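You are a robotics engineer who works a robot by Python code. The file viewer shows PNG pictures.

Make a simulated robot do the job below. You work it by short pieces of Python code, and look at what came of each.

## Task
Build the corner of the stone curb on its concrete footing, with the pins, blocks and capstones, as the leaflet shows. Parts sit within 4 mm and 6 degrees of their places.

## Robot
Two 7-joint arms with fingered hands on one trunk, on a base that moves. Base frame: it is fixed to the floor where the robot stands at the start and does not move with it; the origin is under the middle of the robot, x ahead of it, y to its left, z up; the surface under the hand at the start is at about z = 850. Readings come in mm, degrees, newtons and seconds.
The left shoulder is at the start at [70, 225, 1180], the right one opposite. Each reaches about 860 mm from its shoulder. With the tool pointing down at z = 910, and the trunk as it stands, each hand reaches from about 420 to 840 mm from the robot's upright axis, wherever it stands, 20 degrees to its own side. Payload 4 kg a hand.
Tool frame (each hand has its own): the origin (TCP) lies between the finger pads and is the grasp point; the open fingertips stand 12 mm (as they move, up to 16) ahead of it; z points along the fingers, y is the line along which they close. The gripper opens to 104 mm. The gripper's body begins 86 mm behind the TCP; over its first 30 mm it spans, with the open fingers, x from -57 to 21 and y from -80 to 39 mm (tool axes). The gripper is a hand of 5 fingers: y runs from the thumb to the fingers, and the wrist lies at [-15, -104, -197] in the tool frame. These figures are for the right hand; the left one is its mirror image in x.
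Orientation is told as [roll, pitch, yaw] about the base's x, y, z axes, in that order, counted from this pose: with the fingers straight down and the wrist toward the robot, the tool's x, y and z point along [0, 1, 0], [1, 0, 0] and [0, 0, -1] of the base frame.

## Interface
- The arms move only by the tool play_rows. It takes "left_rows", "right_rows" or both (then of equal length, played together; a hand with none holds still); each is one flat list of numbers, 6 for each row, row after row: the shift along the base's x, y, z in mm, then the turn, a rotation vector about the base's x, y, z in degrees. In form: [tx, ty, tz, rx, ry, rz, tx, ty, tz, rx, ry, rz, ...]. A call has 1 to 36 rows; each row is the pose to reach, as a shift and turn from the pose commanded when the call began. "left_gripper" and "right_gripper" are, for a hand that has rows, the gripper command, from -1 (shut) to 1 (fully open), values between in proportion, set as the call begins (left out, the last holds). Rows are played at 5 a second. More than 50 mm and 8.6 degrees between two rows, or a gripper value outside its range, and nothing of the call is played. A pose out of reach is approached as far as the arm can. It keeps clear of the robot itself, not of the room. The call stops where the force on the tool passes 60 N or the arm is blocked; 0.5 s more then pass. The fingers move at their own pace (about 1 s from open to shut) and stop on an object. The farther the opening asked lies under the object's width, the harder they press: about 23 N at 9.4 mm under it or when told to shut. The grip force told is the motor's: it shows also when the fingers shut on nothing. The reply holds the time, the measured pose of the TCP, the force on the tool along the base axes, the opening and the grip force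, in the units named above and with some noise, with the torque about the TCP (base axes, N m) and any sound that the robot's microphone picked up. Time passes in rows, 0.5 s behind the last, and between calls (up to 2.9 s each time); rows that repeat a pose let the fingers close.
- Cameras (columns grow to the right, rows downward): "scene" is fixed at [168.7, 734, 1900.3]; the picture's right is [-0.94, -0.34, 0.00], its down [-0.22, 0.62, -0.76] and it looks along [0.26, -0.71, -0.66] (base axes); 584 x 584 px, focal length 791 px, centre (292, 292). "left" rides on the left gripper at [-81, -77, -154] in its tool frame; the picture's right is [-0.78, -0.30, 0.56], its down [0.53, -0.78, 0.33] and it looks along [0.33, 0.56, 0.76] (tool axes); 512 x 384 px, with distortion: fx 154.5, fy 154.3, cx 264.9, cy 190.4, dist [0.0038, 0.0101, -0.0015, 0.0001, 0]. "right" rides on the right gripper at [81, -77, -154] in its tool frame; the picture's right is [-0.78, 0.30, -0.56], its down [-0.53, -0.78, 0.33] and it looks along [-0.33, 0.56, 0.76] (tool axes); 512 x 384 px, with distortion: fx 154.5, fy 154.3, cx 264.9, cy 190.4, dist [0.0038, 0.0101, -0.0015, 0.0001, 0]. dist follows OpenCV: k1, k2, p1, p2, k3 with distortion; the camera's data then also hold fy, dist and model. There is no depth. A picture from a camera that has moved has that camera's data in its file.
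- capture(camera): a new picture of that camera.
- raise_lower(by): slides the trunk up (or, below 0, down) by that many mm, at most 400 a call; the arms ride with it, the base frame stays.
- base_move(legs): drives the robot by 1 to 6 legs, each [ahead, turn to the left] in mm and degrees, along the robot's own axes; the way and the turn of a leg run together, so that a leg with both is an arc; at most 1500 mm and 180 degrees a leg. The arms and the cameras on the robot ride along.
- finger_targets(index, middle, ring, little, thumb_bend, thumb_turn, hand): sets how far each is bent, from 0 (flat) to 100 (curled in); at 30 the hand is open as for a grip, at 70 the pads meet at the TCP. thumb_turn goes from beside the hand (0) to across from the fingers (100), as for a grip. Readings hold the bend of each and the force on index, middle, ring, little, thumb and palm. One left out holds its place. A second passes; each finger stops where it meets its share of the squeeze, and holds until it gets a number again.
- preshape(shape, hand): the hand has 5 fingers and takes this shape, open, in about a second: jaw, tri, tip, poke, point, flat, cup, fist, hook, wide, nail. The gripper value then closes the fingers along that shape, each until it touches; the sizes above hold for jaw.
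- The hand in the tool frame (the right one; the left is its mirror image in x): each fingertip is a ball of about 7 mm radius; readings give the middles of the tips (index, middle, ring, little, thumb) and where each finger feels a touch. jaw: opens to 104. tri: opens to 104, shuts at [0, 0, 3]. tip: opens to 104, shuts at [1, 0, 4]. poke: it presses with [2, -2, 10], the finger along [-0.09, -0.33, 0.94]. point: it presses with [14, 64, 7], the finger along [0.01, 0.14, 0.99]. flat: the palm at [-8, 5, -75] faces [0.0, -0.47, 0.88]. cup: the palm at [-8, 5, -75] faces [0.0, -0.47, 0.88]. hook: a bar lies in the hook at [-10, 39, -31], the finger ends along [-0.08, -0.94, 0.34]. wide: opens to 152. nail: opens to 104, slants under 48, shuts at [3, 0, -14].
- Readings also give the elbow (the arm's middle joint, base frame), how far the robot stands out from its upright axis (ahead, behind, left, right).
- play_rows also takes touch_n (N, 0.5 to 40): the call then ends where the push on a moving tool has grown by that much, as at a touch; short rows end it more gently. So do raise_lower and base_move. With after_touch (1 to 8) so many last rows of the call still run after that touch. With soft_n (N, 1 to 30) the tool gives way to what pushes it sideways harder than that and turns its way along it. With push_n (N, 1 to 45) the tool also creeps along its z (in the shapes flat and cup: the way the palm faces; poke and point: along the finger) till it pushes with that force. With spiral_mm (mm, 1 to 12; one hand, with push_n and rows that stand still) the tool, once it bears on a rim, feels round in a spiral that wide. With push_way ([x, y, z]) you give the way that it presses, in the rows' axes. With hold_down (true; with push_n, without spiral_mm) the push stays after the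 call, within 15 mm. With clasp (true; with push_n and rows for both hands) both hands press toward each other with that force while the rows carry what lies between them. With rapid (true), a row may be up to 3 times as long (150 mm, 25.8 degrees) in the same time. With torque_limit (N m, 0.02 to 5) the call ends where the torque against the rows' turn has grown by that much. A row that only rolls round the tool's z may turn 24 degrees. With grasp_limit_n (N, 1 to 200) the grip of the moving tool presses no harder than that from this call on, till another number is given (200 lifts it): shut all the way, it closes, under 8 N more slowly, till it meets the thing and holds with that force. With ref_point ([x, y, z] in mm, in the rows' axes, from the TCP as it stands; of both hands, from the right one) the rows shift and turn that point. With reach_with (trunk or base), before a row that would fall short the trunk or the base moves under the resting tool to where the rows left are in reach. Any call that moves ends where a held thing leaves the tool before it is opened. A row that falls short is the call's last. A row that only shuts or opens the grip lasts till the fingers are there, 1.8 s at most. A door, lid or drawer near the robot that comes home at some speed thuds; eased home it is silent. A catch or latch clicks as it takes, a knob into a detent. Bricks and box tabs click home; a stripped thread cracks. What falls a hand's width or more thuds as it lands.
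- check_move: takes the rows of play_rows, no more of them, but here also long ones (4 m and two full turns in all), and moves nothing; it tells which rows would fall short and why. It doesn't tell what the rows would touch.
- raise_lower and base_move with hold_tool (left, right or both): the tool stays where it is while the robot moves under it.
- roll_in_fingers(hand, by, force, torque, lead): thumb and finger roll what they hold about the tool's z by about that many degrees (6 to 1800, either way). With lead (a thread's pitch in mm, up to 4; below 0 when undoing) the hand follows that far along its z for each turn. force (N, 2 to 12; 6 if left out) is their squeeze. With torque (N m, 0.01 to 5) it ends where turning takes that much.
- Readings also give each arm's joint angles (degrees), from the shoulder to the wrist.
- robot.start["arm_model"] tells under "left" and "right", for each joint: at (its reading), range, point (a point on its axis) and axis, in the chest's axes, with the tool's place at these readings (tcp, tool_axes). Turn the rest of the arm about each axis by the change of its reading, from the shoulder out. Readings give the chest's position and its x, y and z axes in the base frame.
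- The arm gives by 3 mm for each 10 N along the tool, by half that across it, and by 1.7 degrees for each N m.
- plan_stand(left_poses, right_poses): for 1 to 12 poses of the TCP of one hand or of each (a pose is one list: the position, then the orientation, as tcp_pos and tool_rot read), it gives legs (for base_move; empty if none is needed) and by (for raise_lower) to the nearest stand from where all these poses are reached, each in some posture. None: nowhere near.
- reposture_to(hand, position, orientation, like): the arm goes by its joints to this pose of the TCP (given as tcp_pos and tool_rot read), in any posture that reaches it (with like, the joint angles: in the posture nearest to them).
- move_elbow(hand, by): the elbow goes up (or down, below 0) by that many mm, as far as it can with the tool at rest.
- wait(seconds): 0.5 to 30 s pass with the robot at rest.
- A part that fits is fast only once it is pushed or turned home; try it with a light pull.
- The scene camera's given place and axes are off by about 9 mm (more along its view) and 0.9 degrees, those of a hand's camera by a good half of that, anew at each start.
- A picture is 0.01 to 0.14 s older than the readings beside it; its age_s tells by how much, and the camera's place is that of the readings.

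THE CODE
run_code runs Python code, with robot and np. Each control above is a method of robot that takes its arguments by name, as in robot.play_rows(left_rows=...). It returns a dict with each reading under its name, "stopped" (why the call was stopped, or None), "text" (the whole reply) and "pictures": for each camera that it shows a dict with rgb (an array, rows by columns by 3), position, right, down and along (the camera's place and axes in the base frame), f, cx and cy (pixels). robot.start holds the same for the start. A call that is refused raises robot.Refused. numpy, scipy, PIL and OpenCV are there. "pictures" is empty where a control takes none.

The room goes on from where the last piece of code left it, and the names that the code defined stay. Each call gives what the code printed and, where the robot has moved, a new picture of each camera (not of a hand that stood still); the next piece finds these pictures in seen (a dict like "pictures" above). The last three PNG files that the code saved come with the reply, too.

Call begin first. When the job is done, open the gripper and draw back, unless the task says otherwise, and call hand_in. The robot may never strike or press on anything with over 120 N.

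Request:
begin()

```text
The code runs in /workdir/runs/start0.
time: 0.0
left_tcp_pos: [607.2, -74.4, 1130.0]
left_tool_rot: [0.0, 0.0, 0.0]
left_wrist_force: [0.3, -0.1, -0.5]
left_wrist_torque: [-0.02, -0.01, -0.03]
left_gripper_width: 103.7
left_grasp_force: 0.1
left_shape: jaw
left_bend: [30.0, 30.0, 30.0, 30.0, 30.0, 97.0]
left_finger forces: [0.0, 0.0, 0.1, 0.0, 0.1, 0.1]
left_fingertips: [[-6.6, 57.7, 3.5], [11.5, 58.5, 4.4], [27.8, 59.5, 0.0], [42.7, 57.1, -18.6], [-1.0, -59.3, 2.0]]
left_joint angles: [78.0, -11.0, -41.1, 73.0, 20.1, -110.3, 45.9]
left_elbow: [387.5, 147.7, 1130.6]
right_tcp_pos: [415.7, -447.0, 1147.7]
right_tool_rot: [0.1, 0.1, 0.0]
right_wrist_force: [0.7, 0.2, 0.6]
right_wrist_torque: [0.02, 0.01, 0.04]
right_gripper_width: 103.5
right_grasp_force: 0.0
right_shape: jaw
right_bend: [30.0, 30.0, 30.0, 30.0, 30.0, 97.0]
right_finger forces: [0.0, 0.0, 0.0, 0.0, 0.0, 0.0]
right_fingertips: [[6.6, 58.0, 3.4], [-10.6, 59.3, 4.1], [-28.5, 59.3, 0.0], [-43.1, 56.6, -18.9], [0.0, -59.1, 1.7]]
right_joint angles: [23.8, 75.2, 21.4, 115.3, 80.0, -103.0, 19.7]
right_elbow: [116.9, -548.1, 1117.2]
trunk travel left (down, up): [-675.0, 265.0]
robot x, y, heading: [-4.5, -2.6, 0.1]
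stands out: [683.0, 270.0, 308.0, 617.0]
chest position: [-1.0, -0.5, 1180.8]
chest axes: [[1.0, 0.0, -0.0002], [0.0, 1.0, 0.0002], [0.0002, -0.0002, 1.0]]
at 0 s; pictures: scene, right, left
```

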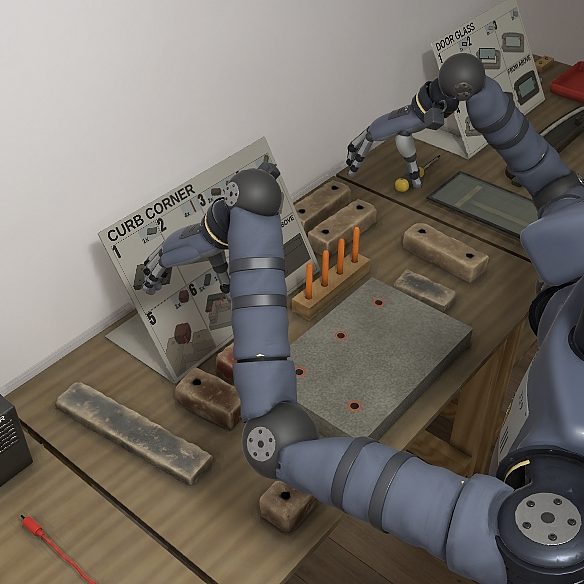

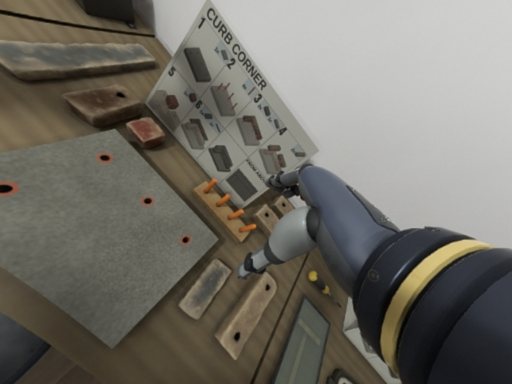

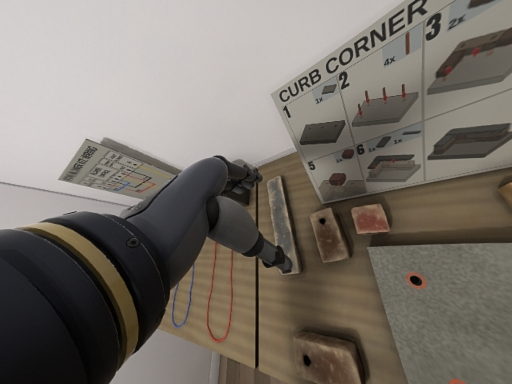

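```python
import numpy as np, cv2
from PIL import Image
s=robot.start
print(s.keys())
for k,p in s['pictures'].items():
    print(k,{a:(b if a!='rgb' else b.shape) for a,b in p.items()})
print(s['arm_model'])
def save(p,name,box=None,sc=2):
    im=p['rgb'] if isinstance(p,dict) else p
    if box: im=im[box[1]:box[3],box[0]:box[2]]
    im=cv2.resize(np.ascontiguousarray(im),None,fx=sc,fy=sc,interpolation=cv2.INTER_CUBIC)
    Image.fromarray(im).save(name)
save(s['pictures']['scene'],'a.png',sc=2)
save(s['pictures']['left'],'b.png',(256,0,512,256),sc=4)
save(s['pictures']['right'],'c.png',(100,0,356,256),sc=4)
```

```text
dict_keys(['stopped', 'text', 'time', 'left_tcp_pos', 'left_tool_rot', 'left_wrist_force', 'left_wrist_torque', 'left_gripper_width', 'left_grasp_force', 'left_shape', 'left_bend', 'left_finger forces', 'left_fingertips', 'left_joint angles', 'left_elbow', 'right_tcp_pos', 'right_tool_rot', 'right_wrist_force', 'right_wrist_torque', 'right_gripper_width', 'right_grasp_force', 'right_shape', 'right_bend', 'right_finger forces', 'right_fingertips', 'right_joint angles', 'right_elbow', 'trunk travel left (down, up)', 'robot x, y, heading', 'stands out', 'chest position', 'chest axes', 'pictures', 'arm_model'])
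scene {'position': array([ 168.7,  734. , 1900.3]), 'right': array([-0.9409, -0.3388,  0.    ]), 'down': array([-0.222 ,  0.6166, -0.7554]), 'along': array([ 0.2559, -0.7107, -0.6553]), 'f': 791.4, 'cx': 292.0, 'cy': 292.0, 'age_s': 0.089, 'rgb': (584, 584, 3)}
right {'position': array([ 340.6, -365.8, 1301.8]), 'right': array([ 0.2969, -0.7755,  0.5572]), 'down': array([-0.7772, -0.5353, -0.3307]), 'along': array([ 0.5547, -0.3349, -0.7618]), 'f': 154.5, 'cx': 264.9, 'cy': 190.4, 'fy': 154.3, 'dist': array([ 0.0038,  0.0101, -0.0015,  0.0001,  0.    ]), 'model': 'radial', 'age_s': 0.035, 'rgb': (384, 512, 3)}
left {'position': array([ 530.2, -155.8, 1284.7]), 'right': array([-0.2969, -0.7753, -0.5574]), 'down': array([-0.7771,  0.5354, -0.3307]), 'along': array([ 0.5548,  0.335 , -0.7615]), 'f': 154.5, 'cx': 264.9, 'cy': 190.4, 'fy': 154.3, 'dist': array([ 0.0038,  0.0101, -0.0015,  0.0001,  0.    ]), 'model': 'radial', 'age_s': 0.022, 'rgb': (384, 512, 3)}
{'left': {'at': [78.02, -11.01, -41.12, 73.01, 20.14, -110.31, 45.87], 'range': [[-66.0, 170.0], [-23.0, 147.0], [-147.0, 147.0], [2.0, 144.0], [-164.0, 164.0], [-115.0, 115.0], [-172.0, 172.0]], 'point': [[69.8, 155.3, 0.0], [69.8, 225.3, 0.0], [164.9, 206.4, -20.1], [387.3, 149.3, -51.9], [436.5, 82.7, 6.3], [502.4, -59.2, 147.6], [535.5, -59.2, 103.7]], 'axis': [[0.0, -1.0, 0.0002], [0.2074, 0.0002, 0.9783], [-0.9602, 0.1911, 0.2035], [-0.2772, -0.7396, -0.6133], [-0.3125, 0.673, -0.6704], [-0.5731, -0.6964, -0.4319], [-0.602, 0.0001, 0.7985]], 'slides': [False, False, False, False, False, False, False], 'tcp': [606.9, -74.2, -49.6], 'tool_axes': [[-0.0001, 1.0, -0.0002], [1.0, 0.0001, 0.0002], [0.0002, -0.0002, -1.0]]}, 'right': {'at': [23.76, 75.19, 21.44, 115.32, 80.02, -102.98, 19.74], 'range': [[-66.0, 170.0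], [-23.0, 147.0], [-147.0, 147.0], [2.0, 144.0], [-164.0, 164.0], [-115.0, 115.0], [-172.0, 172.0]], 'point': [[69.8, -154.7, 0.1], [69.8, -224.7, 0.1], [80.0, -320.4, -23.0], [118.0, -545.6, -63.0], [185.2, -531.3, 11.3], [311.0, -461.9, 165.5], [344.2, -461.9, 121.5]], 'axis': [[0.0, -1.0, 0.0002], [-0.9152, -0.0001, -0.403], [0.103, -0.9668, -0.2337], [-0.6972, -0.2377, 0.6763], [0.5972, 0.3292, 0.7314], [0.2697, -0.9412, 0.2035], [0.6019, -0.0002, -0.7986]], 'slides': [False, False, False, False, False, False, False], 'tcp': [415.5, -446.9, -31.8], 'tool_axes': [[0.0, 1.0, -0.0002], [1.0, 0.0, 0.0001], [0.0001, -0.0002, -1.0]]}}
at 0 s; pictures: a.png, b.png, c.png
```

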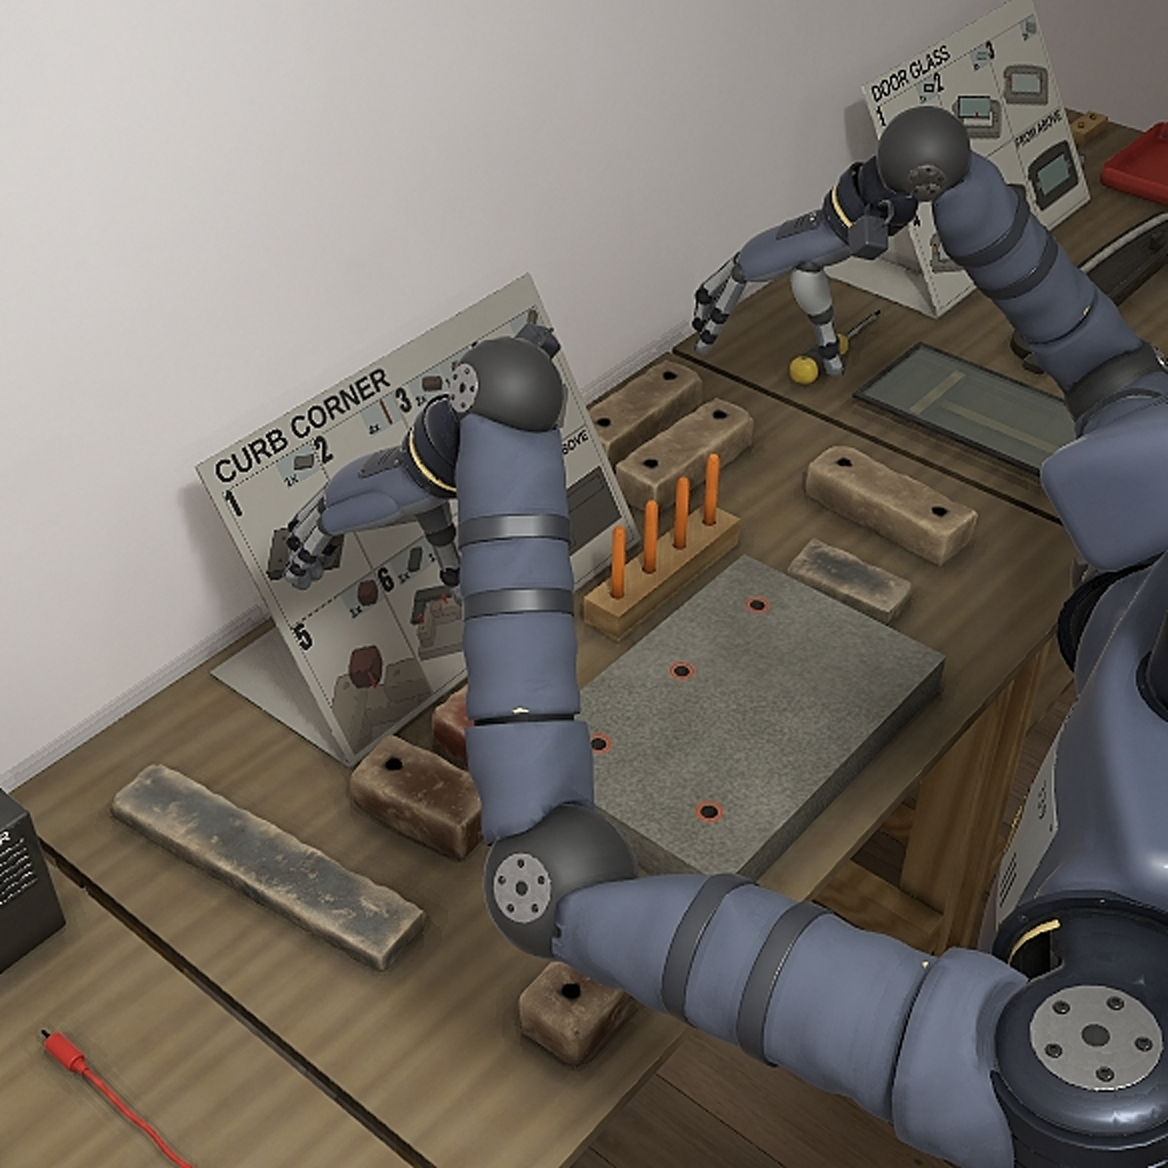

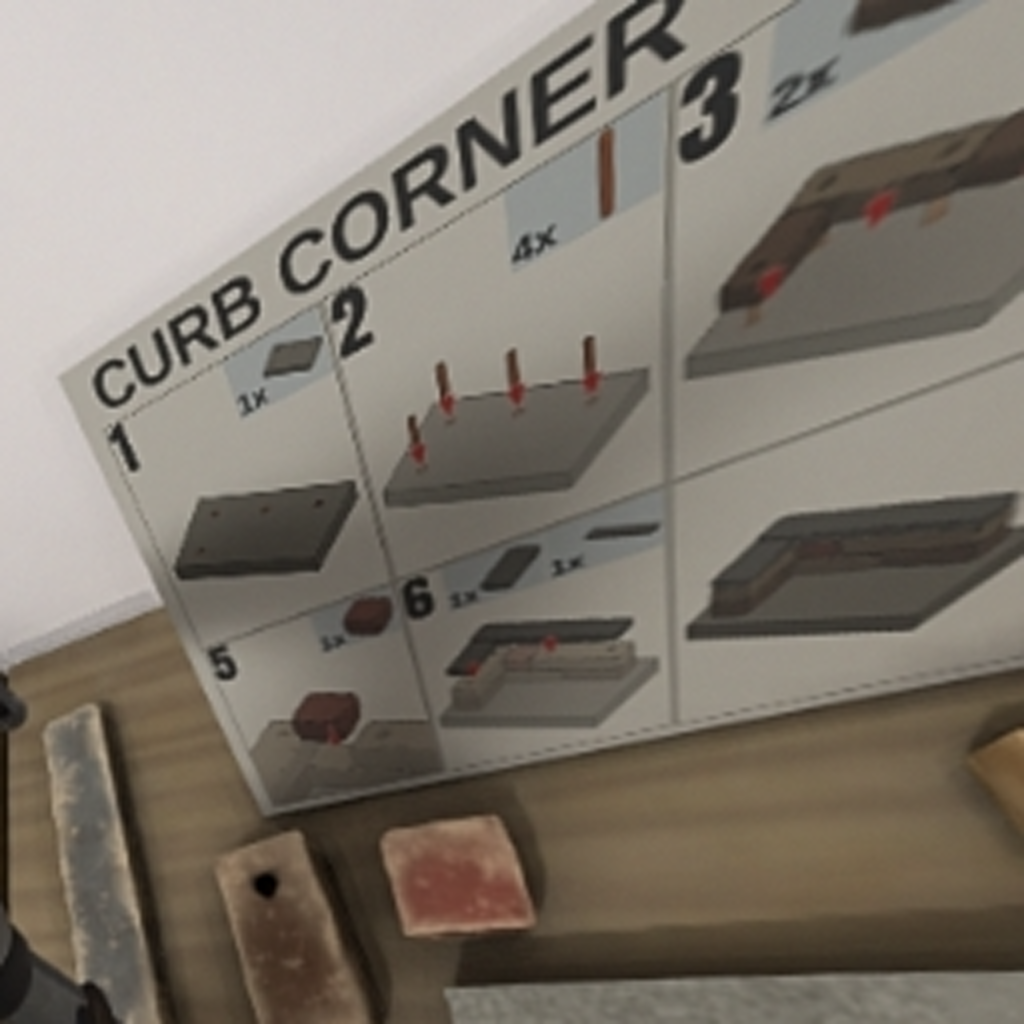

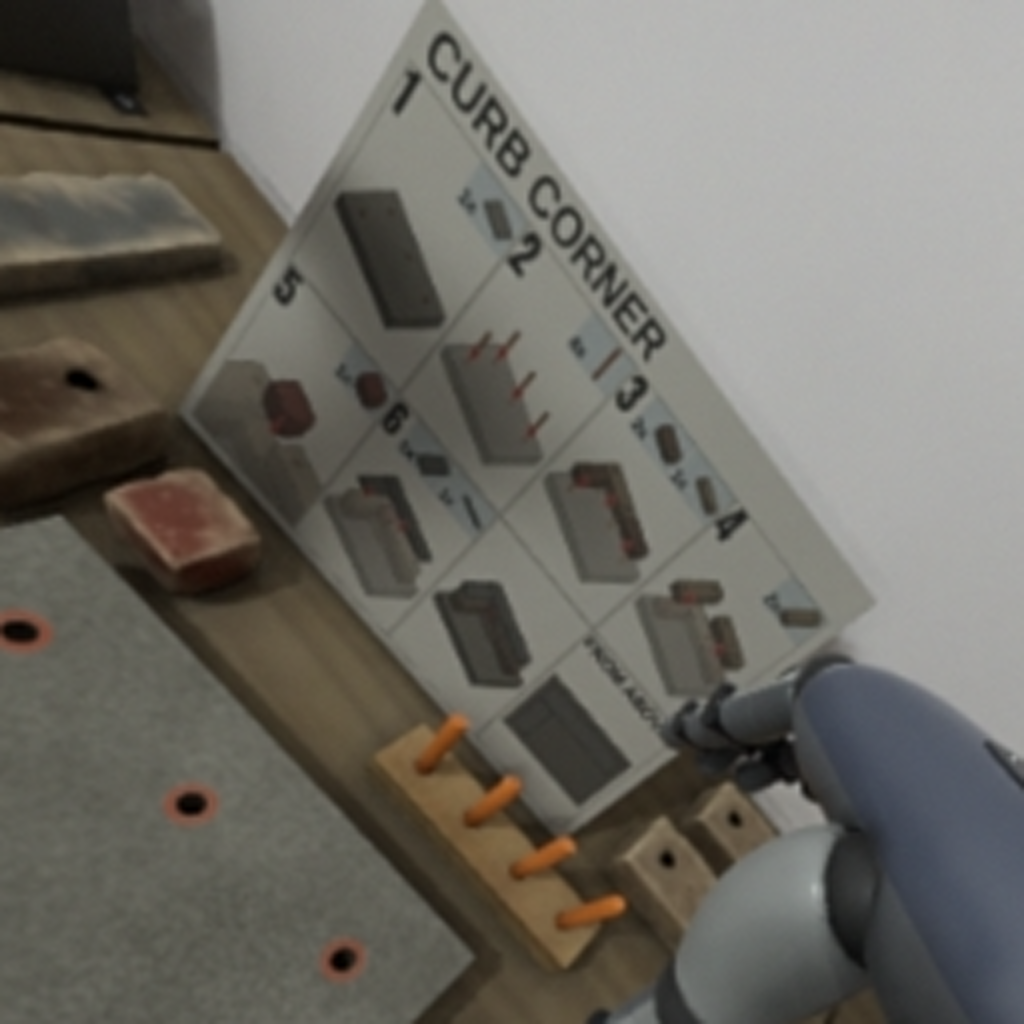

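```python
from scipy.spatial.transform import Rotation as Rot
np.set_printoptions(precision=1,suppress=True,linewidth=160)
def camR(p): return np.array([p['right'],p['down'],p['along']],float)
def Kd(p):
    K=np.array([[p['f'],0,p['cx']],[0,p.get('fy',p['f']),p['cy']],[0,0,1.]])
    return K,np.array(p.get('dist',np.zeros(5)),float)
def ray(p,u,v):
    K,d=Kd(p)
    x=cv2.undistortPoints(np.array([[[u,v]]],float),K,d)[0,0]
    r=camR(p).T@np.array([x[0],x[1],1.]); return r/np.linalg.norm(r)
def onz(p,u,v,z):
    r=ray(p,u,v); o=np.array(p['position'],float); return o+r*(z-o[2])/r[2]
def proj(p,P):
    P=np.asarray(P,float); sh=P.shape[:-1]
    c=(P.reshape(-1,3)-p['position'])@camR(p).T
    K,d=Kd(p)
    x=c[:,0]/c[:,2]; y=c[:,1]/c[:,2]; r2=x*x+y*y
    k=1+d[0]*r2+d[1]*r2*r2+d[4]*r2**3
    xd=x*k+2*d[2]*x*y+d[3]*(r2+2*x*x); yd=y*k+d[2]*(r2+2*y*y)+2*d[3]*x*y
    uv=np.stack([K[0,0]*xd+K[0,2],K[1,1]*yd+K[1,2]],-1)
    uv[c[:,2]<1]=-1e4
    return uv.reshape(sh+(2,))
def tri(obs):
    A=np.zeros((3,3));b=np.zeros(3)
    for p,u,v in obs:
        r=ray(p,u,v);M=np.eye(3)-np.outer(r,r);A+=M;b+=M@p['position']
    X=np.linalg.solve(A,b)
    return X,[np.round(proj(p,X)-[u,v],1).tolist() for p,u,v in obs]
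def warp(p,O,U,V,w,h,interp=cv2.INTER_CUBIC):
    j,i=np.meshgrid(np.arange(w),np.arange(h))
    P=np.asarray(O,float)+j[...,None]*np.asarray(U,float)+i[...,None]*np.asarray(V,float)
    uv=proj(p,P).astype(np.float32)
    return cv2.remap(np.ascontiguousarray(p['rgb']),uv[...,0],uv[...,1],interp)
def ortho(p,z,x0,x1,y0,y1,sc=2,grid=50,name=None):
    # up = +x, left = +y
    w=int((y1-y0)*sc);h=int((x1-x0)*sc)
    im=warp(p,[x1,y1,z],[0,-1/sc,0],[-1/sc,0,0],w,h).copy()
    if grid:
        ov=im.copy()
        for x in np.arange(np.ceil(x0/grid)*grid,x1,grid):
            r=int(round((x1-x)*sc));cv2.line(ov,(0,r),(w,r),(0,255,255),1)
            cv2.putText(im,'%d'%x,(2,r-2),0,0.4,(255,255,0),1);cv2.putText(ov,'%d'%x,(2,r-2),0,0.4,(255,255,0),1)
        for y in np.arange(np.ceil(y0/grid)*grid,y1,grid):
            c=int(round((y1-y)*sc));cv2.line(ov,(c,0),(c,h),(0,255,255),1)
            cv2.putText(im,'%d'%y,(c+2,12),0,0.4,(255,255,0),1);cv2.putText(ov,'%d'%y,(c+2,12),0,0.4,(255,255,0),1)
        im=cv2.addWeighted(im,0.7,ov,0.3,0)
    if name: Image.fromarray(im).save(name)
    return im
S=s['pictures']['scene'];L=s['pictures']['left'];R=s['pictures']['right']
print('leaf BL',tri([(S,175,382),(L,256+270/4,813/4),(R,100+183/4,415/4)]))
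print('leaf BR',tri([(S,318,272),(R,100+565/4,835/4)]))
print('leaf TL',tri([(S,98,233),(L,256+60/4,377/4),(R,100+435/4,0)]))
print('leaf TR',tri([(S,264,137),(R,100+875/4,600/4)]))
print('hole corner',tri([(S,300,372),(L,416,280.5),(R,105,157.5)]))
print('hole mid',tri([(S,340.5,335.5),(R,147.5,201)]))
print('hole right',tri([(S,379,302.5),(R,185.5,240)]))
print('hole near',tri([(S,354.5,405.5),(R,5,189)]))
ortho(S,880,200,900,-550,500,sc=1.2,name='a.png');
```

```text
leaf BL (array([ 696.9, -113.2,  836.9]), [[1.1, 0.3], [-0.9, 1.4], [2.3, 0.1]])
leaf BR (array([ 562.2, -516. ,  823.5]), [[-1.1, -0.9], [-0.5, 0.7]])
leaf TL (array([ 837.2, -161.5, 1104.6]), [[0.1, -0.2], [0.8, 3.7], [2.1, -2.0]])
leaf TR (array([ 692.2, -555.3, 1103.7]), [[-0.1, -0.7], [-0.6, 0.2]])
hole corner (array([ 481.1, -178.9,  878.2]), [[0.7, -0.9], [-2.6, 1.3], [2.5, 0.6]])
hole mid (array([ 440. , -290.1,  876.9]), [[1.0, 0.4], [0.6, -0.7]])
hole right (array([ 398.1, -406.1,  874.9]), [[0.5, 0.1], [0.2, -0.4]])
hole near (array([ 366.9, -135.4,  877.4]), [[1.4, 0.4], [1.9, -1.3]])
at 0 s; pictures: a.png
```

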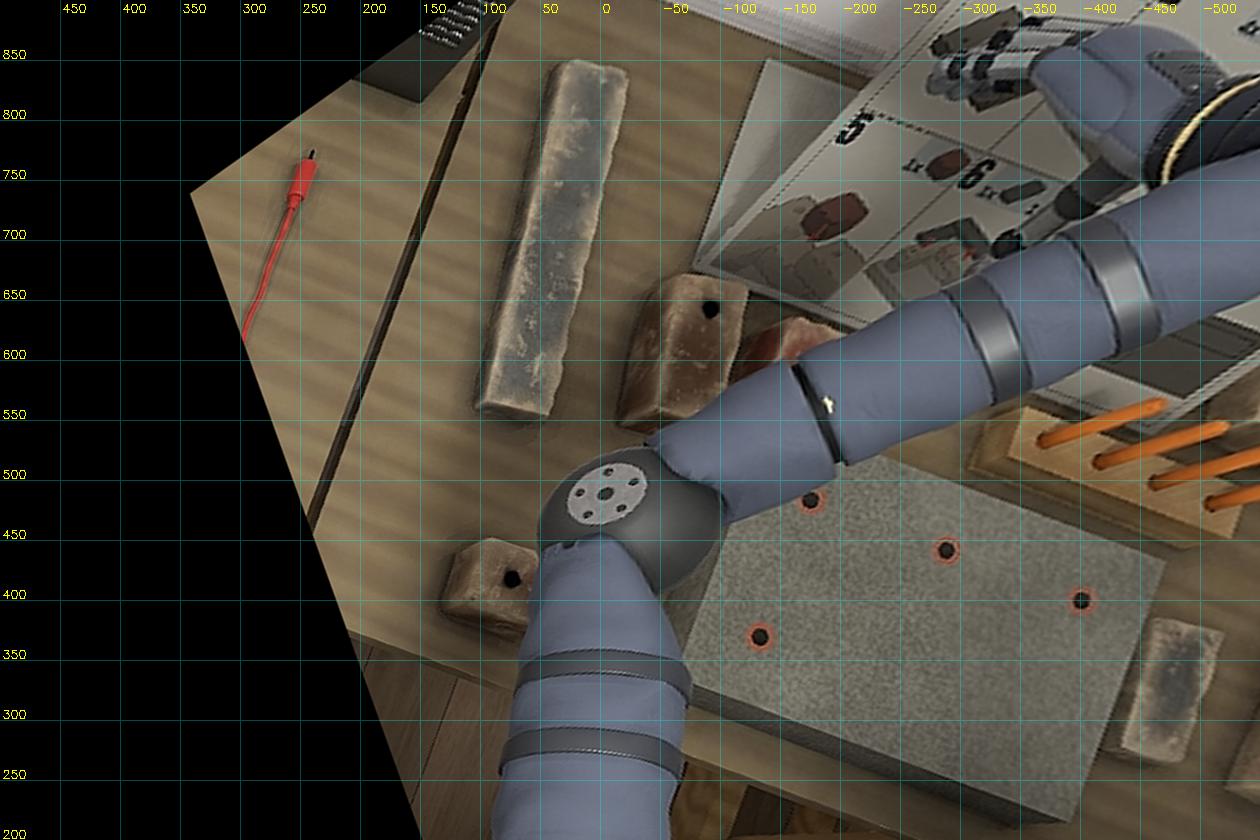

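```python
R0=np.array([[0,1,0],[1,0,0],[0,0,-1.]]).T
def rpy2R(rpy): return Rot.from_euler('xyz',rpy,degrees=True).as_matrix()@R0
def R2rpy(Rm): return Rot.from_matrix(Rm@R0.T).as_euler('xyz',degrees=True)
st={'r':s}
def upd(r):
    st['r']=r; return r
def pose(h):
    r=st['r']; return np.array(r[h+'_tcp_pos'],float),rpy2R(r[h+'_tool_rot'])
def brief(r=None,hs=('left','right')):
    r=r or st['r']
    print('t',r['time'],'stopped',r['stopped'])
    for h in hs:
        print(' ',h,r[h+'_tcp_pos'],r[h+'_tool_rot'],'F',r[h+'_wrist_force'],'T',r[h+'_wrist_torque'],'w',r[h+'_gripper_width'],'g',r[h+'_grasp_force'],'elb',r[h+'_elbow'])
        print('     q',r[h+'_joint angles'],'ff',r[h+'_finger forces'])
    for k in r:
        if 'sound' in k or 'heard' in k: print(k,r[k])
def mkrows(h,wps,step=35,astep=6):
    p0,Ra=pose(h); rows=[]; pp,Rp=p0,Ra
    for P,Q in wps:
        P=pp if P is None else np.array(P,float)
        Q=Rp if Q is None else (np.array(Q,float) if np.shape(Q)==(3,3) else rpy2R(Q))
        rv=Rot.from_matrix(Q@Rp.T).as_rotvec()
        n=max(1,int(np.ceil(max(np.linalg.norm(P-pp)/step,np.degrees(np.linalg.norm(rv))/astep))))
        for i in range(1,n+1):
            t=i/n
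            Rt=Rot.from_rotvec(rv*t).as_matrix()@Rp
            rows.append(np.r_[pp+(P-pp)*t-p0,Rot.from_matrix(Rt@Ra.T).as_rotvec(degrees=True)])
        pp,Rp=P,Q
    return np.array(rows)
def play(h,rows,grip=None,**kw):
    rows=np.array(rows,float).reshape(-1,6)
    a={h+'_rows':[float(x) for x in rows.ravel()]}
    if grip is not None: a[h+'_gripper']=float(grip)
    return upd(robot.play_rows(**a,**kw))
def go(h,wps,step=35,astep=6,hold=1,grip=None,**kw):
    rows=mkrows(h,wps,step,astep)
    rows=np.vstack([rows]+[rows[-1:]]*hold)
    assert len(rows)<=36,len(rows)
    r=play(h,rows,grip,**kw)
    if r['stopped']: print('STOPPED',r['stopped'])
    return r
def chk(h,wps):
    rows=mkrows(h,wps,120,20)
    r=robot.check_move(**{h+'_rows':[float(x) for x in rows.ravel()]})
    print(r['text']); return r
chk('left',[([570,-220,1060],[0,0,-20])]);
chk('right',[([330,-520,1150],[0,0,-20])]);
```

```text
every row is in reach
left fingertips at the last pose, as now bent (base frame): [[622.0, -246.0, 1057.0], [629.0, -230.0, 1056.0], [636.0, -214.0, 1060.0], [638.0, -199.0, 1079.0], [514.0, -200.0, 1058.0]]
every row is in reach
right fingertips at the last pose, as now bent (base frame): [[387.0, -534.0, 1147.0], [382.0, -551.0, 1146.0], [376.0, -567.0, 1150.0], [369.0, -580.0, 1169.0], [275.0, -500.0, 1148.0]]
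at 0 s; pictures: scene
```

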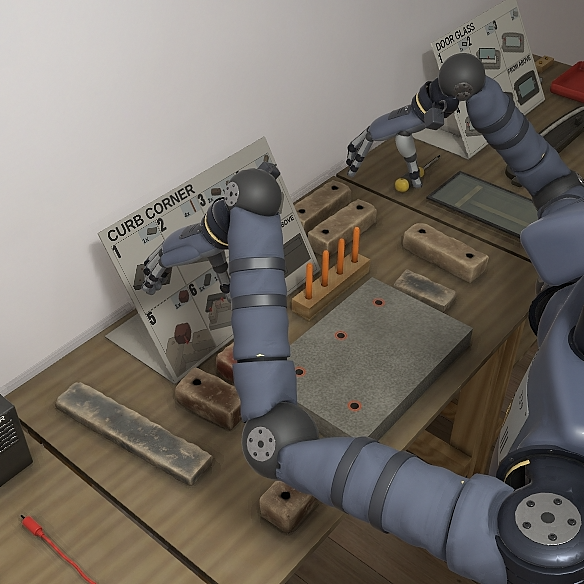

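```python
r=go('left',[([620,-190,1040],[0,0,-20])]); brief()
BL=np.array([696.9,-113.2,832]);BR=np.array([558,-514,832]);TL=np.array([835,-161.5,1104.6])
def leaf(p,name,a0=-0.03,a1=1.03,b0=-0.03,b1=1.03,W=1400):
    U=BR-BL;V=BL-TL
    H=int(W*(b1-b0)*np.linalg.norm(V)/((a1-a0)*np.linalg.norm(U)))
    im=warp(p,TL+a0*U+b0*V,U*(a1-a0)/W,V*(b1-b0)/H,W,H)
    Image.fromarray(im).save(name)
leaf(r['pictures']['left'],'a.png')
```

```text
t 1.9 stopped None
  left [618.8, -190.6, 1040.0] [0.1, 0.0, -20.0] F [-0.3, -0.1, 0.2] T [0.02, -0.01, 0.0] w 103.5 g 0.2 elb [384.1, 122.4, 1161.6]
     q [84.6, -14.3, -68.6, 54.8, 46.0, -78.8, 44.8] ff [0.0, 0.0, 0.0, 0.0, 0.0, 0.0]
  right [415.6, -447.1, 1147.7] [0.1, 0.1, 0.0] F [-0.1, 0.0, 0.0] T [0.0, 0.0, 0.0] w 103.5 g 0.0 elb [119.7, -545.4, 1113.6]
     q [23.0, 74.1, 22.3, 115.7, 79.2, -103.4, 19.5] ff [0.0, 0.0, 0.1, 0.1, 0.0, 0.0]
Traceback (most recent call last):
  File "code4", line 9, in <module>
    leaf(r['pictures']['left'],'a.png')
         ~~~~~~~~~~~~~^^^^^^^^
KeyError: 'left'
at 2 s; pictures: scene, left
```

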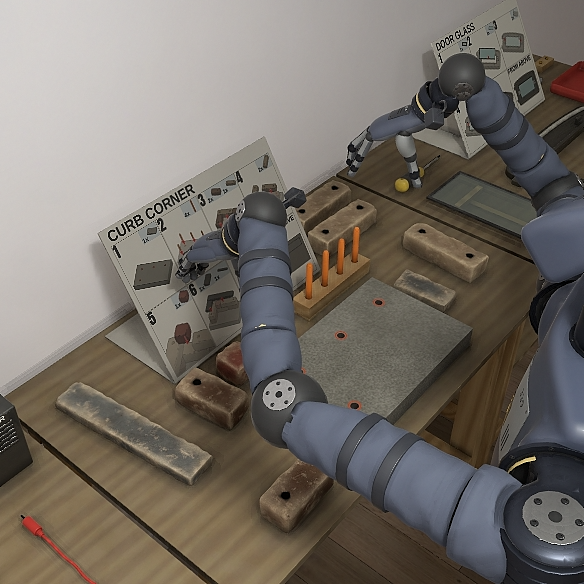

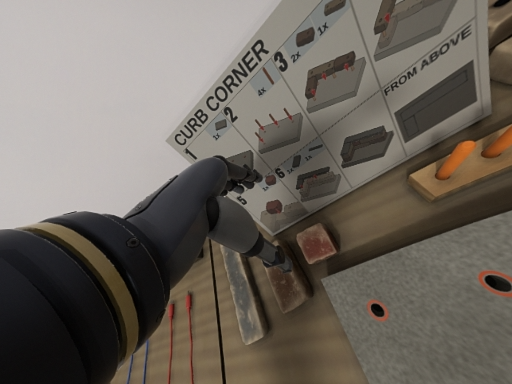

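```python
print(r['pictures'].keys())
def cap(c):
    x=robot.capture(camera=c); return x['pictures'][c]
leaf(seen['left'],'a.png')
x=robot.capture(camera='left'); print(x.keys(), x['text'])
```

```text
dict_keys([])
dict_keys(['stopped', 'text', 'taken', 'pictures']) taken
at 2 s; pictures: a.png
```

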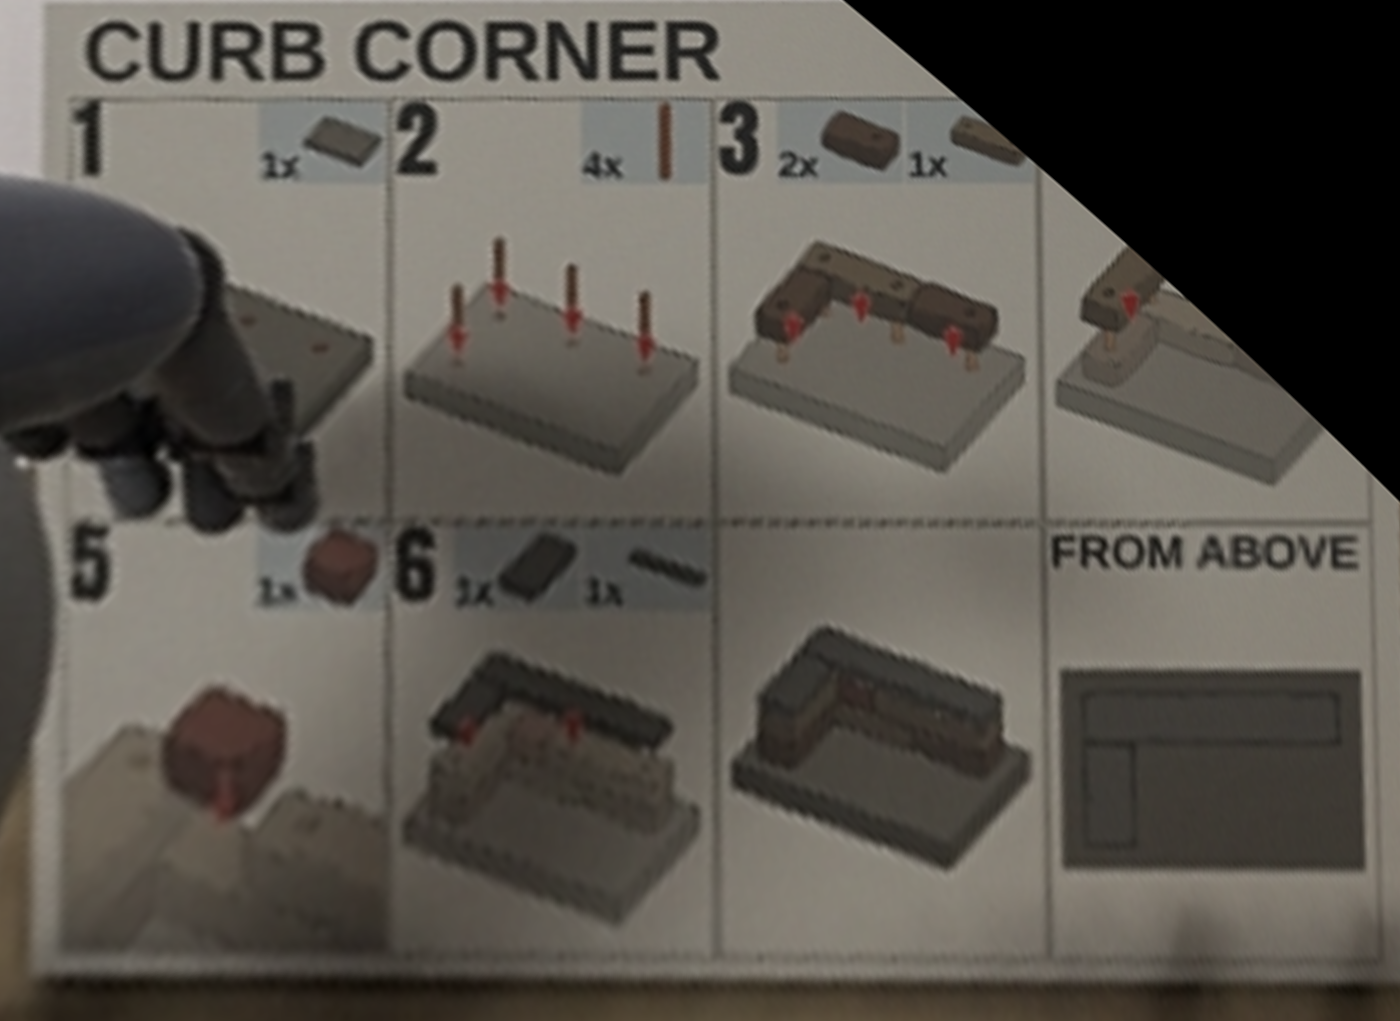

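```python
r=go('left',[([610,-260,1070],[0,-12,-42])]); brief(hs=['left'])
p1=cap('left'); leaf(p1,'a.png',0.45,1.03,0,1.0,W=900)
r=go('left',[([620,-170,1040],[0,0,-20]),([640,-50,1000],[0,0,-15])]); brief(hs=['left'])
p2=cap('left'); leaf(p2,'b.png',0,0.78,0.45,1.0,W=1400)
```

```text
t 3.4 stopped None
  left [610.1, -260.9, 1067.2] [0.0, -12.2, -42.1] F [-0.1, 0.5, 0.1] T [-0.02, 0.0, 0.02] w 103.5 g 0.0 elb [383.7, 126.7, 1203.5]
     q [93.2, -13.7, -83.4, 55.4, 63.7, -53.5, 34.4] ff [0.0, 0.1, 0.0, 0.0, 0.1, 0.1]
t 6.0 stopped None
  left [642.6, -51.0, 1001.6] [-0.1, 0.1, -15.1] F [0.1, 0.0, -0.4] T [0.03, 0.02, 0.0] w 103.5 g 0.2 elb [397.9, 262.9, 1187.4]
     q [91.5, 10.3, -88.4, 75.4, 61.5, -69.1, 55.1] ff [0.1, 0.1, 0.1, 0.1, 0.0, 0.0]
at 6 s; pictures: scene, left, a.png, b.png
```

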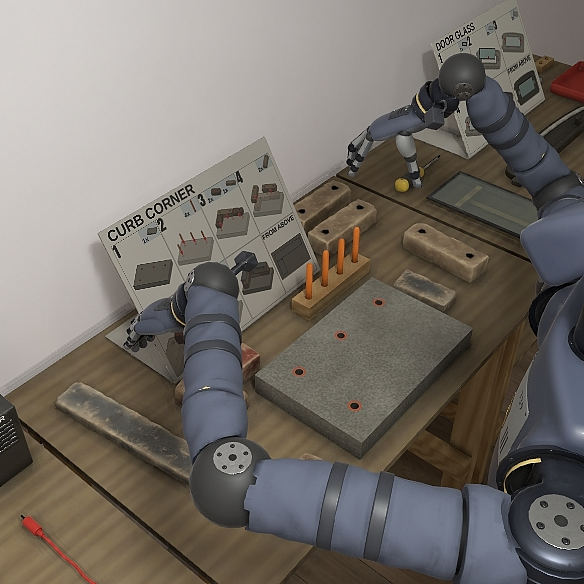

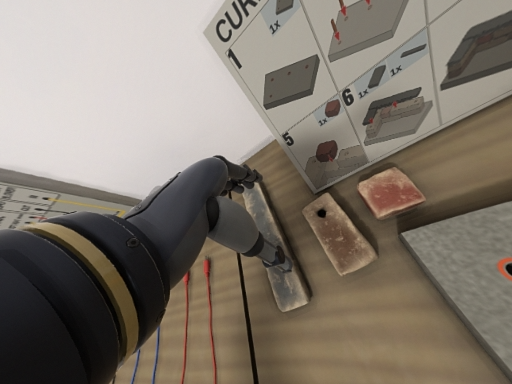

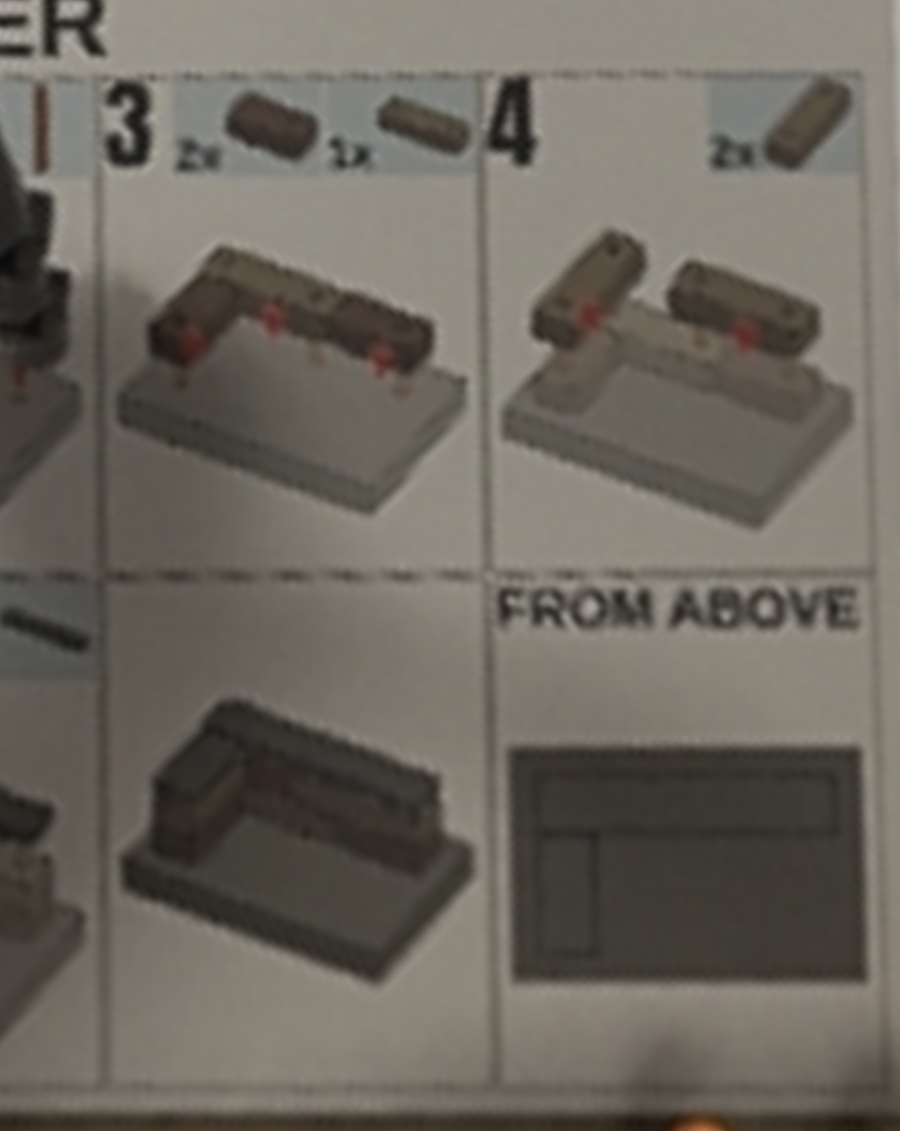

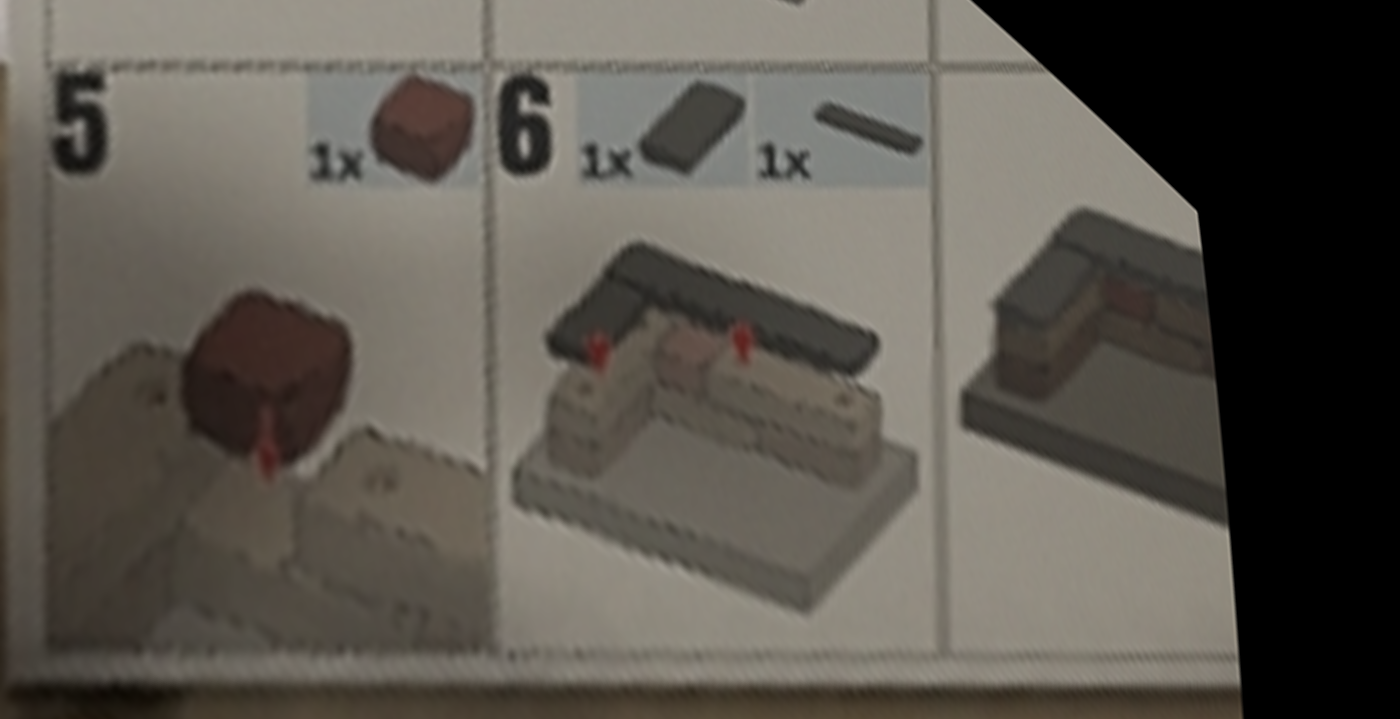

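```python
r=go('left',[([620,-20,1080],[0,0,-10]),([540,200,1100],[0,0,0])])
r=upd(robot.base_move(legs=[[-300,0],[0,-20],[250,0]])); print(r['text'])
```

```text
time: 13.8
left_tcp_pos: [510.2, -85.0, 1102.2]
left_tool_rot: [0.1, 0.1, -20.3]
left_wrist_force: [-0.2, -0.7, 0.9]
left_wrist_torque: [0.03, 0.0, 0.01]
left_gripper_width: 103.5
left_grasp_force: 0.0
left_shape: jaw
left_bend: [30.0, 30.0, 30.0, 30.0, 30.0, 97.0]
left_finger forces: [0.0, 0.0, 0.1, 0.0, 0.0, 0.1]
left_fingertips: [[-6.6, 57.7, 3.5], [11.5, 58.5, 4.4], [27.8, 59.5, 0.0], [42.7, 57.1, -18.6], [-1.0, -59.3, 2.0]]
left_joint angles: [100.6, 53.0, -80.5, 113.9, 70.9, -85.6, 60.3]
left_elbow: [361.7, 263.9, 1223.9]
right_tcp_pos: [170.7, -652.3, 1147.2]
right_tool_rot: [0.0, 0.1, -20.3]
right_wrist_force: [-0.4, 0.2, 0.2]
right_wrist_torque: [-0.03, 0.02, 0.0]
right_gripper_width: 103.8
right_grasp_force: 0.0
right_shape: jaw
right_bend: [30.0, 30.0, 30.0, 30.0, 30.0, 97.0]
right_finger forces: [0.0, 0.1, 0.1, 0.0, 0.1, 0.0]
right_fingertips: [[6.6, 58.0, 3.4], [-10.6, 59.3, 4.1], [-28.5, 59.3, 0.0], [-43.1, 56.6, -18.9], [0.0, -59.1, 1.7]]
right_joint angles: [23.8, 75.0, 21.4, 115.3, 79.9, -103.1, 19.7]
right_elbow: [-149.1, -642.4, 1119.4]
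trunk travel left (down, up): [-676.0, 264.0]
robot x, y, heading: [-63.1, -82.6, -20.5]
stands out: [615.0, 270.0, 546.0, 616.0]
chest position: [-65.2, -88.9, 1181.0]
chest axes: [[0.9375, -0.3479, -0.0012], [0.3479, 0.9375, 0.0], [0.0011, -0.0005, 1.0]]
at 14 s; pictures: scene, right, left
```

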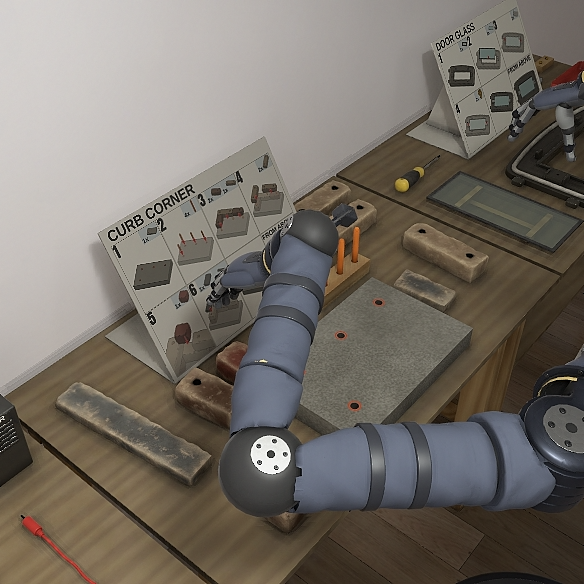

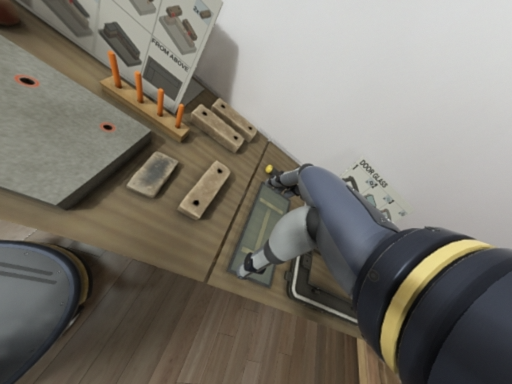

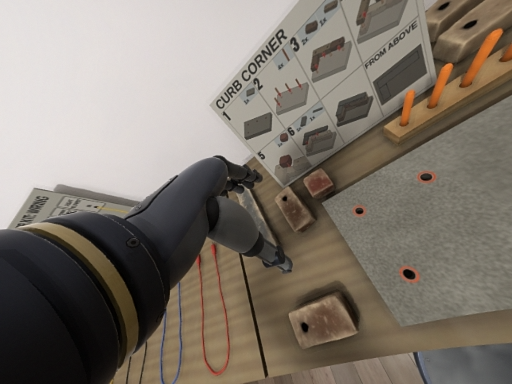

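```python
RT=Rot.from_euler('z',-20,degrees=True).as_matrix()
def W(P): return np.asarray(P,float)@RT.T
def Tf(P): return np.asarray(P,float)@RT
def RW(rpy): return RT@rpy2R(rpy)
def tpose(h):
    p,Rm=pose(h); return Tf(p),R2rpy(RT.T@Rm)
def tw(wps): return [(None if P is None else W(P), None if Q is None else (RT@Q if np.shape(Q)==(3,3) else RW(Q))) for P,Q in wps]
def tgo(h,wps,**kw): return go(h,tw(wps),**kw)
def tchk(h,wps): return chk(h,tw(wps))
def tb(h):
    r=st['r'];p,o=tpose(h)
    print('t',r['time'],h,p,o,'F',Tf(r[h+'_wrist_force']),'T',np.round(Tf(r[h+'_wrist_torque']),2).tolist(),'w',r[h+'_gripper_width'],'g',r[h+'_grasp_force'],'ff',r[h+'_finger forces'],'elb',Tf(r[h+'_elbow']),'q',np.round(r[h+'_joint angles']).astype(int).tolist(), r['stopped'] or '')
    for k in r:
        if k not in s and k not in('text',): print('   ',k,r[k])
def capT(c):
    p=dict(cap(c)); p['cam']=c
    for k in('position','right','down','along'): p[k]=Tf(p[k])
    if c!='scene':
        P,Rm=pose(c); p['tcp']=Tf(P); p['R']=RT.T@Rm; p['tips']=np.array(st['r'][c+'_fingertips'])
    return p
views={'left':[],'right':[],'scene':[]}
for P,Q in [([510,60,1080],[0,0,0]),([520,-40,1000],[0,0,0]),([540,-80,960],[0,0,0]),([480,-60,1000],[0,0,-45]),([470,-100,1020],[0,0,-90]),([520,-60,960],[0,0,-90]),([560,-60,1020],[0,0,-110]),([450,-100,1060],[0,20,-30]),([470,-20,1040],[-20,15,0]),([500,60,960],[0,0,0])]:
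    r=tgo('left',[(P,Q)],hold=2); tb('left'); views['left'].append(capT('left'))
    if r['stopped']: break
def sheet(ps,name,n=3):
    ims=[p['rgb'] if isinstance(p,dict) else p for p in ps]
    while len(ims)%n: ims.append(ims[0]*0)
    Image.fromarray(np.vstack([np.hstack(ims[i:i+n]) for i in range(0,len(ims),n)])).save(name)
sheet(views['left'],'a.png')
```

```text
t 14.7 left [ 507.2   59.6 1081.9] [ 0.1  0.1 -0.3] F [ 0.8 -0.2  0.4] T [0.01, -0.02, 0.0] w 103.5 g 0.0 ff [0.0, 0.1, 0.1, 0.0, 0.0, 0.0] elb [ 271.6  350.3 1219.2] q [98, 48, -82, 114, 67, -86, 66] 
    left_mean force [0.06, -0.02, 0.19]
    right_mean force [0.31, -0.14, 0.07]
    left joints allow a turn about the tool's z of [200.0, -140.0]
t 16.2 left [521.5 -40.  997.4] [-0.2 -0.1  0.2] F [0.3 0.1 0.2] T [0.02, 0.03, -0.03] w 103.5 g 0.1 ff [0.0, 0.0, 0.0, 0.1, 0.0, 0.1] elb [ 329.8  274.  1183.5] q [91, 32, -88, 109, 55, -84, 79] 
    left_mean force [-0.47, -0.16, -0.27]
    right_mean force [-0.11, 0.49, 0.01]
    left joints allow a turn about the tool's z of [210.0, -120.0]
t 17.2 left [540.9 -77.4 963.5] [-0.2 -0.1  0.2] F [0.7 0.2 0.3] T [-0.02, -0.02, -0.03] w 103.5 g 0.1 ff [0.0, 0.1, 0.0, 0.0, 0.1, 0.0] elb [ 348.2  234.4 1170.9] q [88, 24, -91, 102, 51, -81, 81] 
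    left_mean force [0.22, -0.01, -0.26]
    right_mean force [0.38, 0.08, 0.12]
    left joints allow a turn about the tool's z of [170.0, -140.0]
t 19.4 left [478.1 -63.3 999. ] [  0.3   0.1 -45.2] F [ 0.7 -0.2  0.5] T [0.01, -0.04, -0.01] w 103.5 g 0.1 ff [0.0, 0.0, 0.0, 0.0, 0.1, 0.1] elb [ 306.5  310.8 1182. ] q [89, 40, -87, 113, 71, -61, 33] 
    left_mean force [0.11, -0.35, -0.11]
    right_mean force [0.15, -0.01, 0.17]
    left joints allow a turn about the tool's z of [180.0, -150.0]
t 21.7 left [ 471.1 -100.  1019.5] [ -0.1  -0.2 -90.1] F [0.4 0.8 0. ] T [-0.01, 0.02, -0.02] w 103.5 g 0.0 ff [0.0, 0.0, 0.0, 0.0, 0.0, 0.1] elb [ 334.8  271.2 1170.1] q [85, 31, -79, 95, 104, -66, -29] 
    left_mean force [0.02, -0.3, 0.16]
    right_mean force [0.04, 0.16, 0.14]
    left joints allow a turn about the tool's z of [140.0, -210.0]
t 22.9 left [520.8 -60.4 962.8] [  0.1   0.1 -90. ] F [ 0.2 -0.3  0.4] T [0.02, -0.02, 0.0] w 103.5 g 0.1 ff [0.1, 0.0, 0.0, 0.0, 0.1, 0.1] elb [ 328.   275.8 1141.2] q [79, 31, -79, 84, 104, -66, -43] 
    left_mean force [0.48, 0.18, -0.58]
    right_mean force [0.37, 0.08, 0.11]
    left joints allow a turn about the tool's z of [120.0, -210.0]
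t 24.3 left [ 559.8  -62.2 1017. ] [  -0.     0.1 -110.1] F [-0.4  0.2 -0.6] T [0.01, -0.04, -0.02] w 103.5 g 0.1 ff [0.0, 0.0, 0.1, 0.1, 0.0, 0.0] elb [ 355.6  209.4 1173.2] q [85, 19, -75, 59, 114, -86, -70] 
    left_mean force [-0.24, -0.17, 0.17]
    right_mean force [0.22, 0.18, 0.15]
    left joints allow a turn about the tool's z of [40.0, -230.0]
t 27.7 left [ 448.6  -94.2 1059.4] [ -0.1  20.1 -29.8] F [-0.2  0.2 -0.1] T [0.01, -0.01, 0.0] w 103.5 g 0.1 ff [0.1, 0.0, 0.0, 0.0, 0.0, 0.0] elb [ 342.6  231.2 1267.6] q [103, 24, -91, 100, 90, -80, 48] 
    left_mean force [-0.03, 0.03, 0.0]
    right_mean force [0.12, -0.5, 0.04]
    left joints allow a turn about the tool's z of [120.0, -120.0]
t 29.7 left [ 470.9  -23.6 1039.6] [-20.1  15.    0. ] F [-0.7 -0.5  0. ] T [-0.06, -0.02, 0.02] w 103.5 g 0.1 ff [0.0, 0.0, 0.0, 0.0, 0.0, 0.1] elb [ 283.5  340.7 1228.3] q [98, 46, -91, 114, 81, -68, 80] 
    left_mean force [-0.34, -0.07, -0.17]
    right_mean force [-0.28, -0.41, -0.01]
    left joints allow a turn about the tool's z of [210.0, -140.0]
t 31.2 left [501.   62.8 958. ] [ 0.5 -0.2 -0.1] F [-0.3 -0.2 -0.4] T [-0.0, -0.02, 0.0] w 103.5 g 0.0 ff [0.1, 0.1, 0.1, 0.0, 0.0, 0.0] elb [ 269.1  355.5 1206.5] q [94, 50, -102, 119, 51, -70, 79] 
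    left_mean force [0.18, 0.21, -0.02]
    right_mean force [-0.01, -0.25, -0.15]
    left joints allow a turn about the tool's z of [220.0, -110.0]
at 31 s; pictures: scene, left, a.png
```

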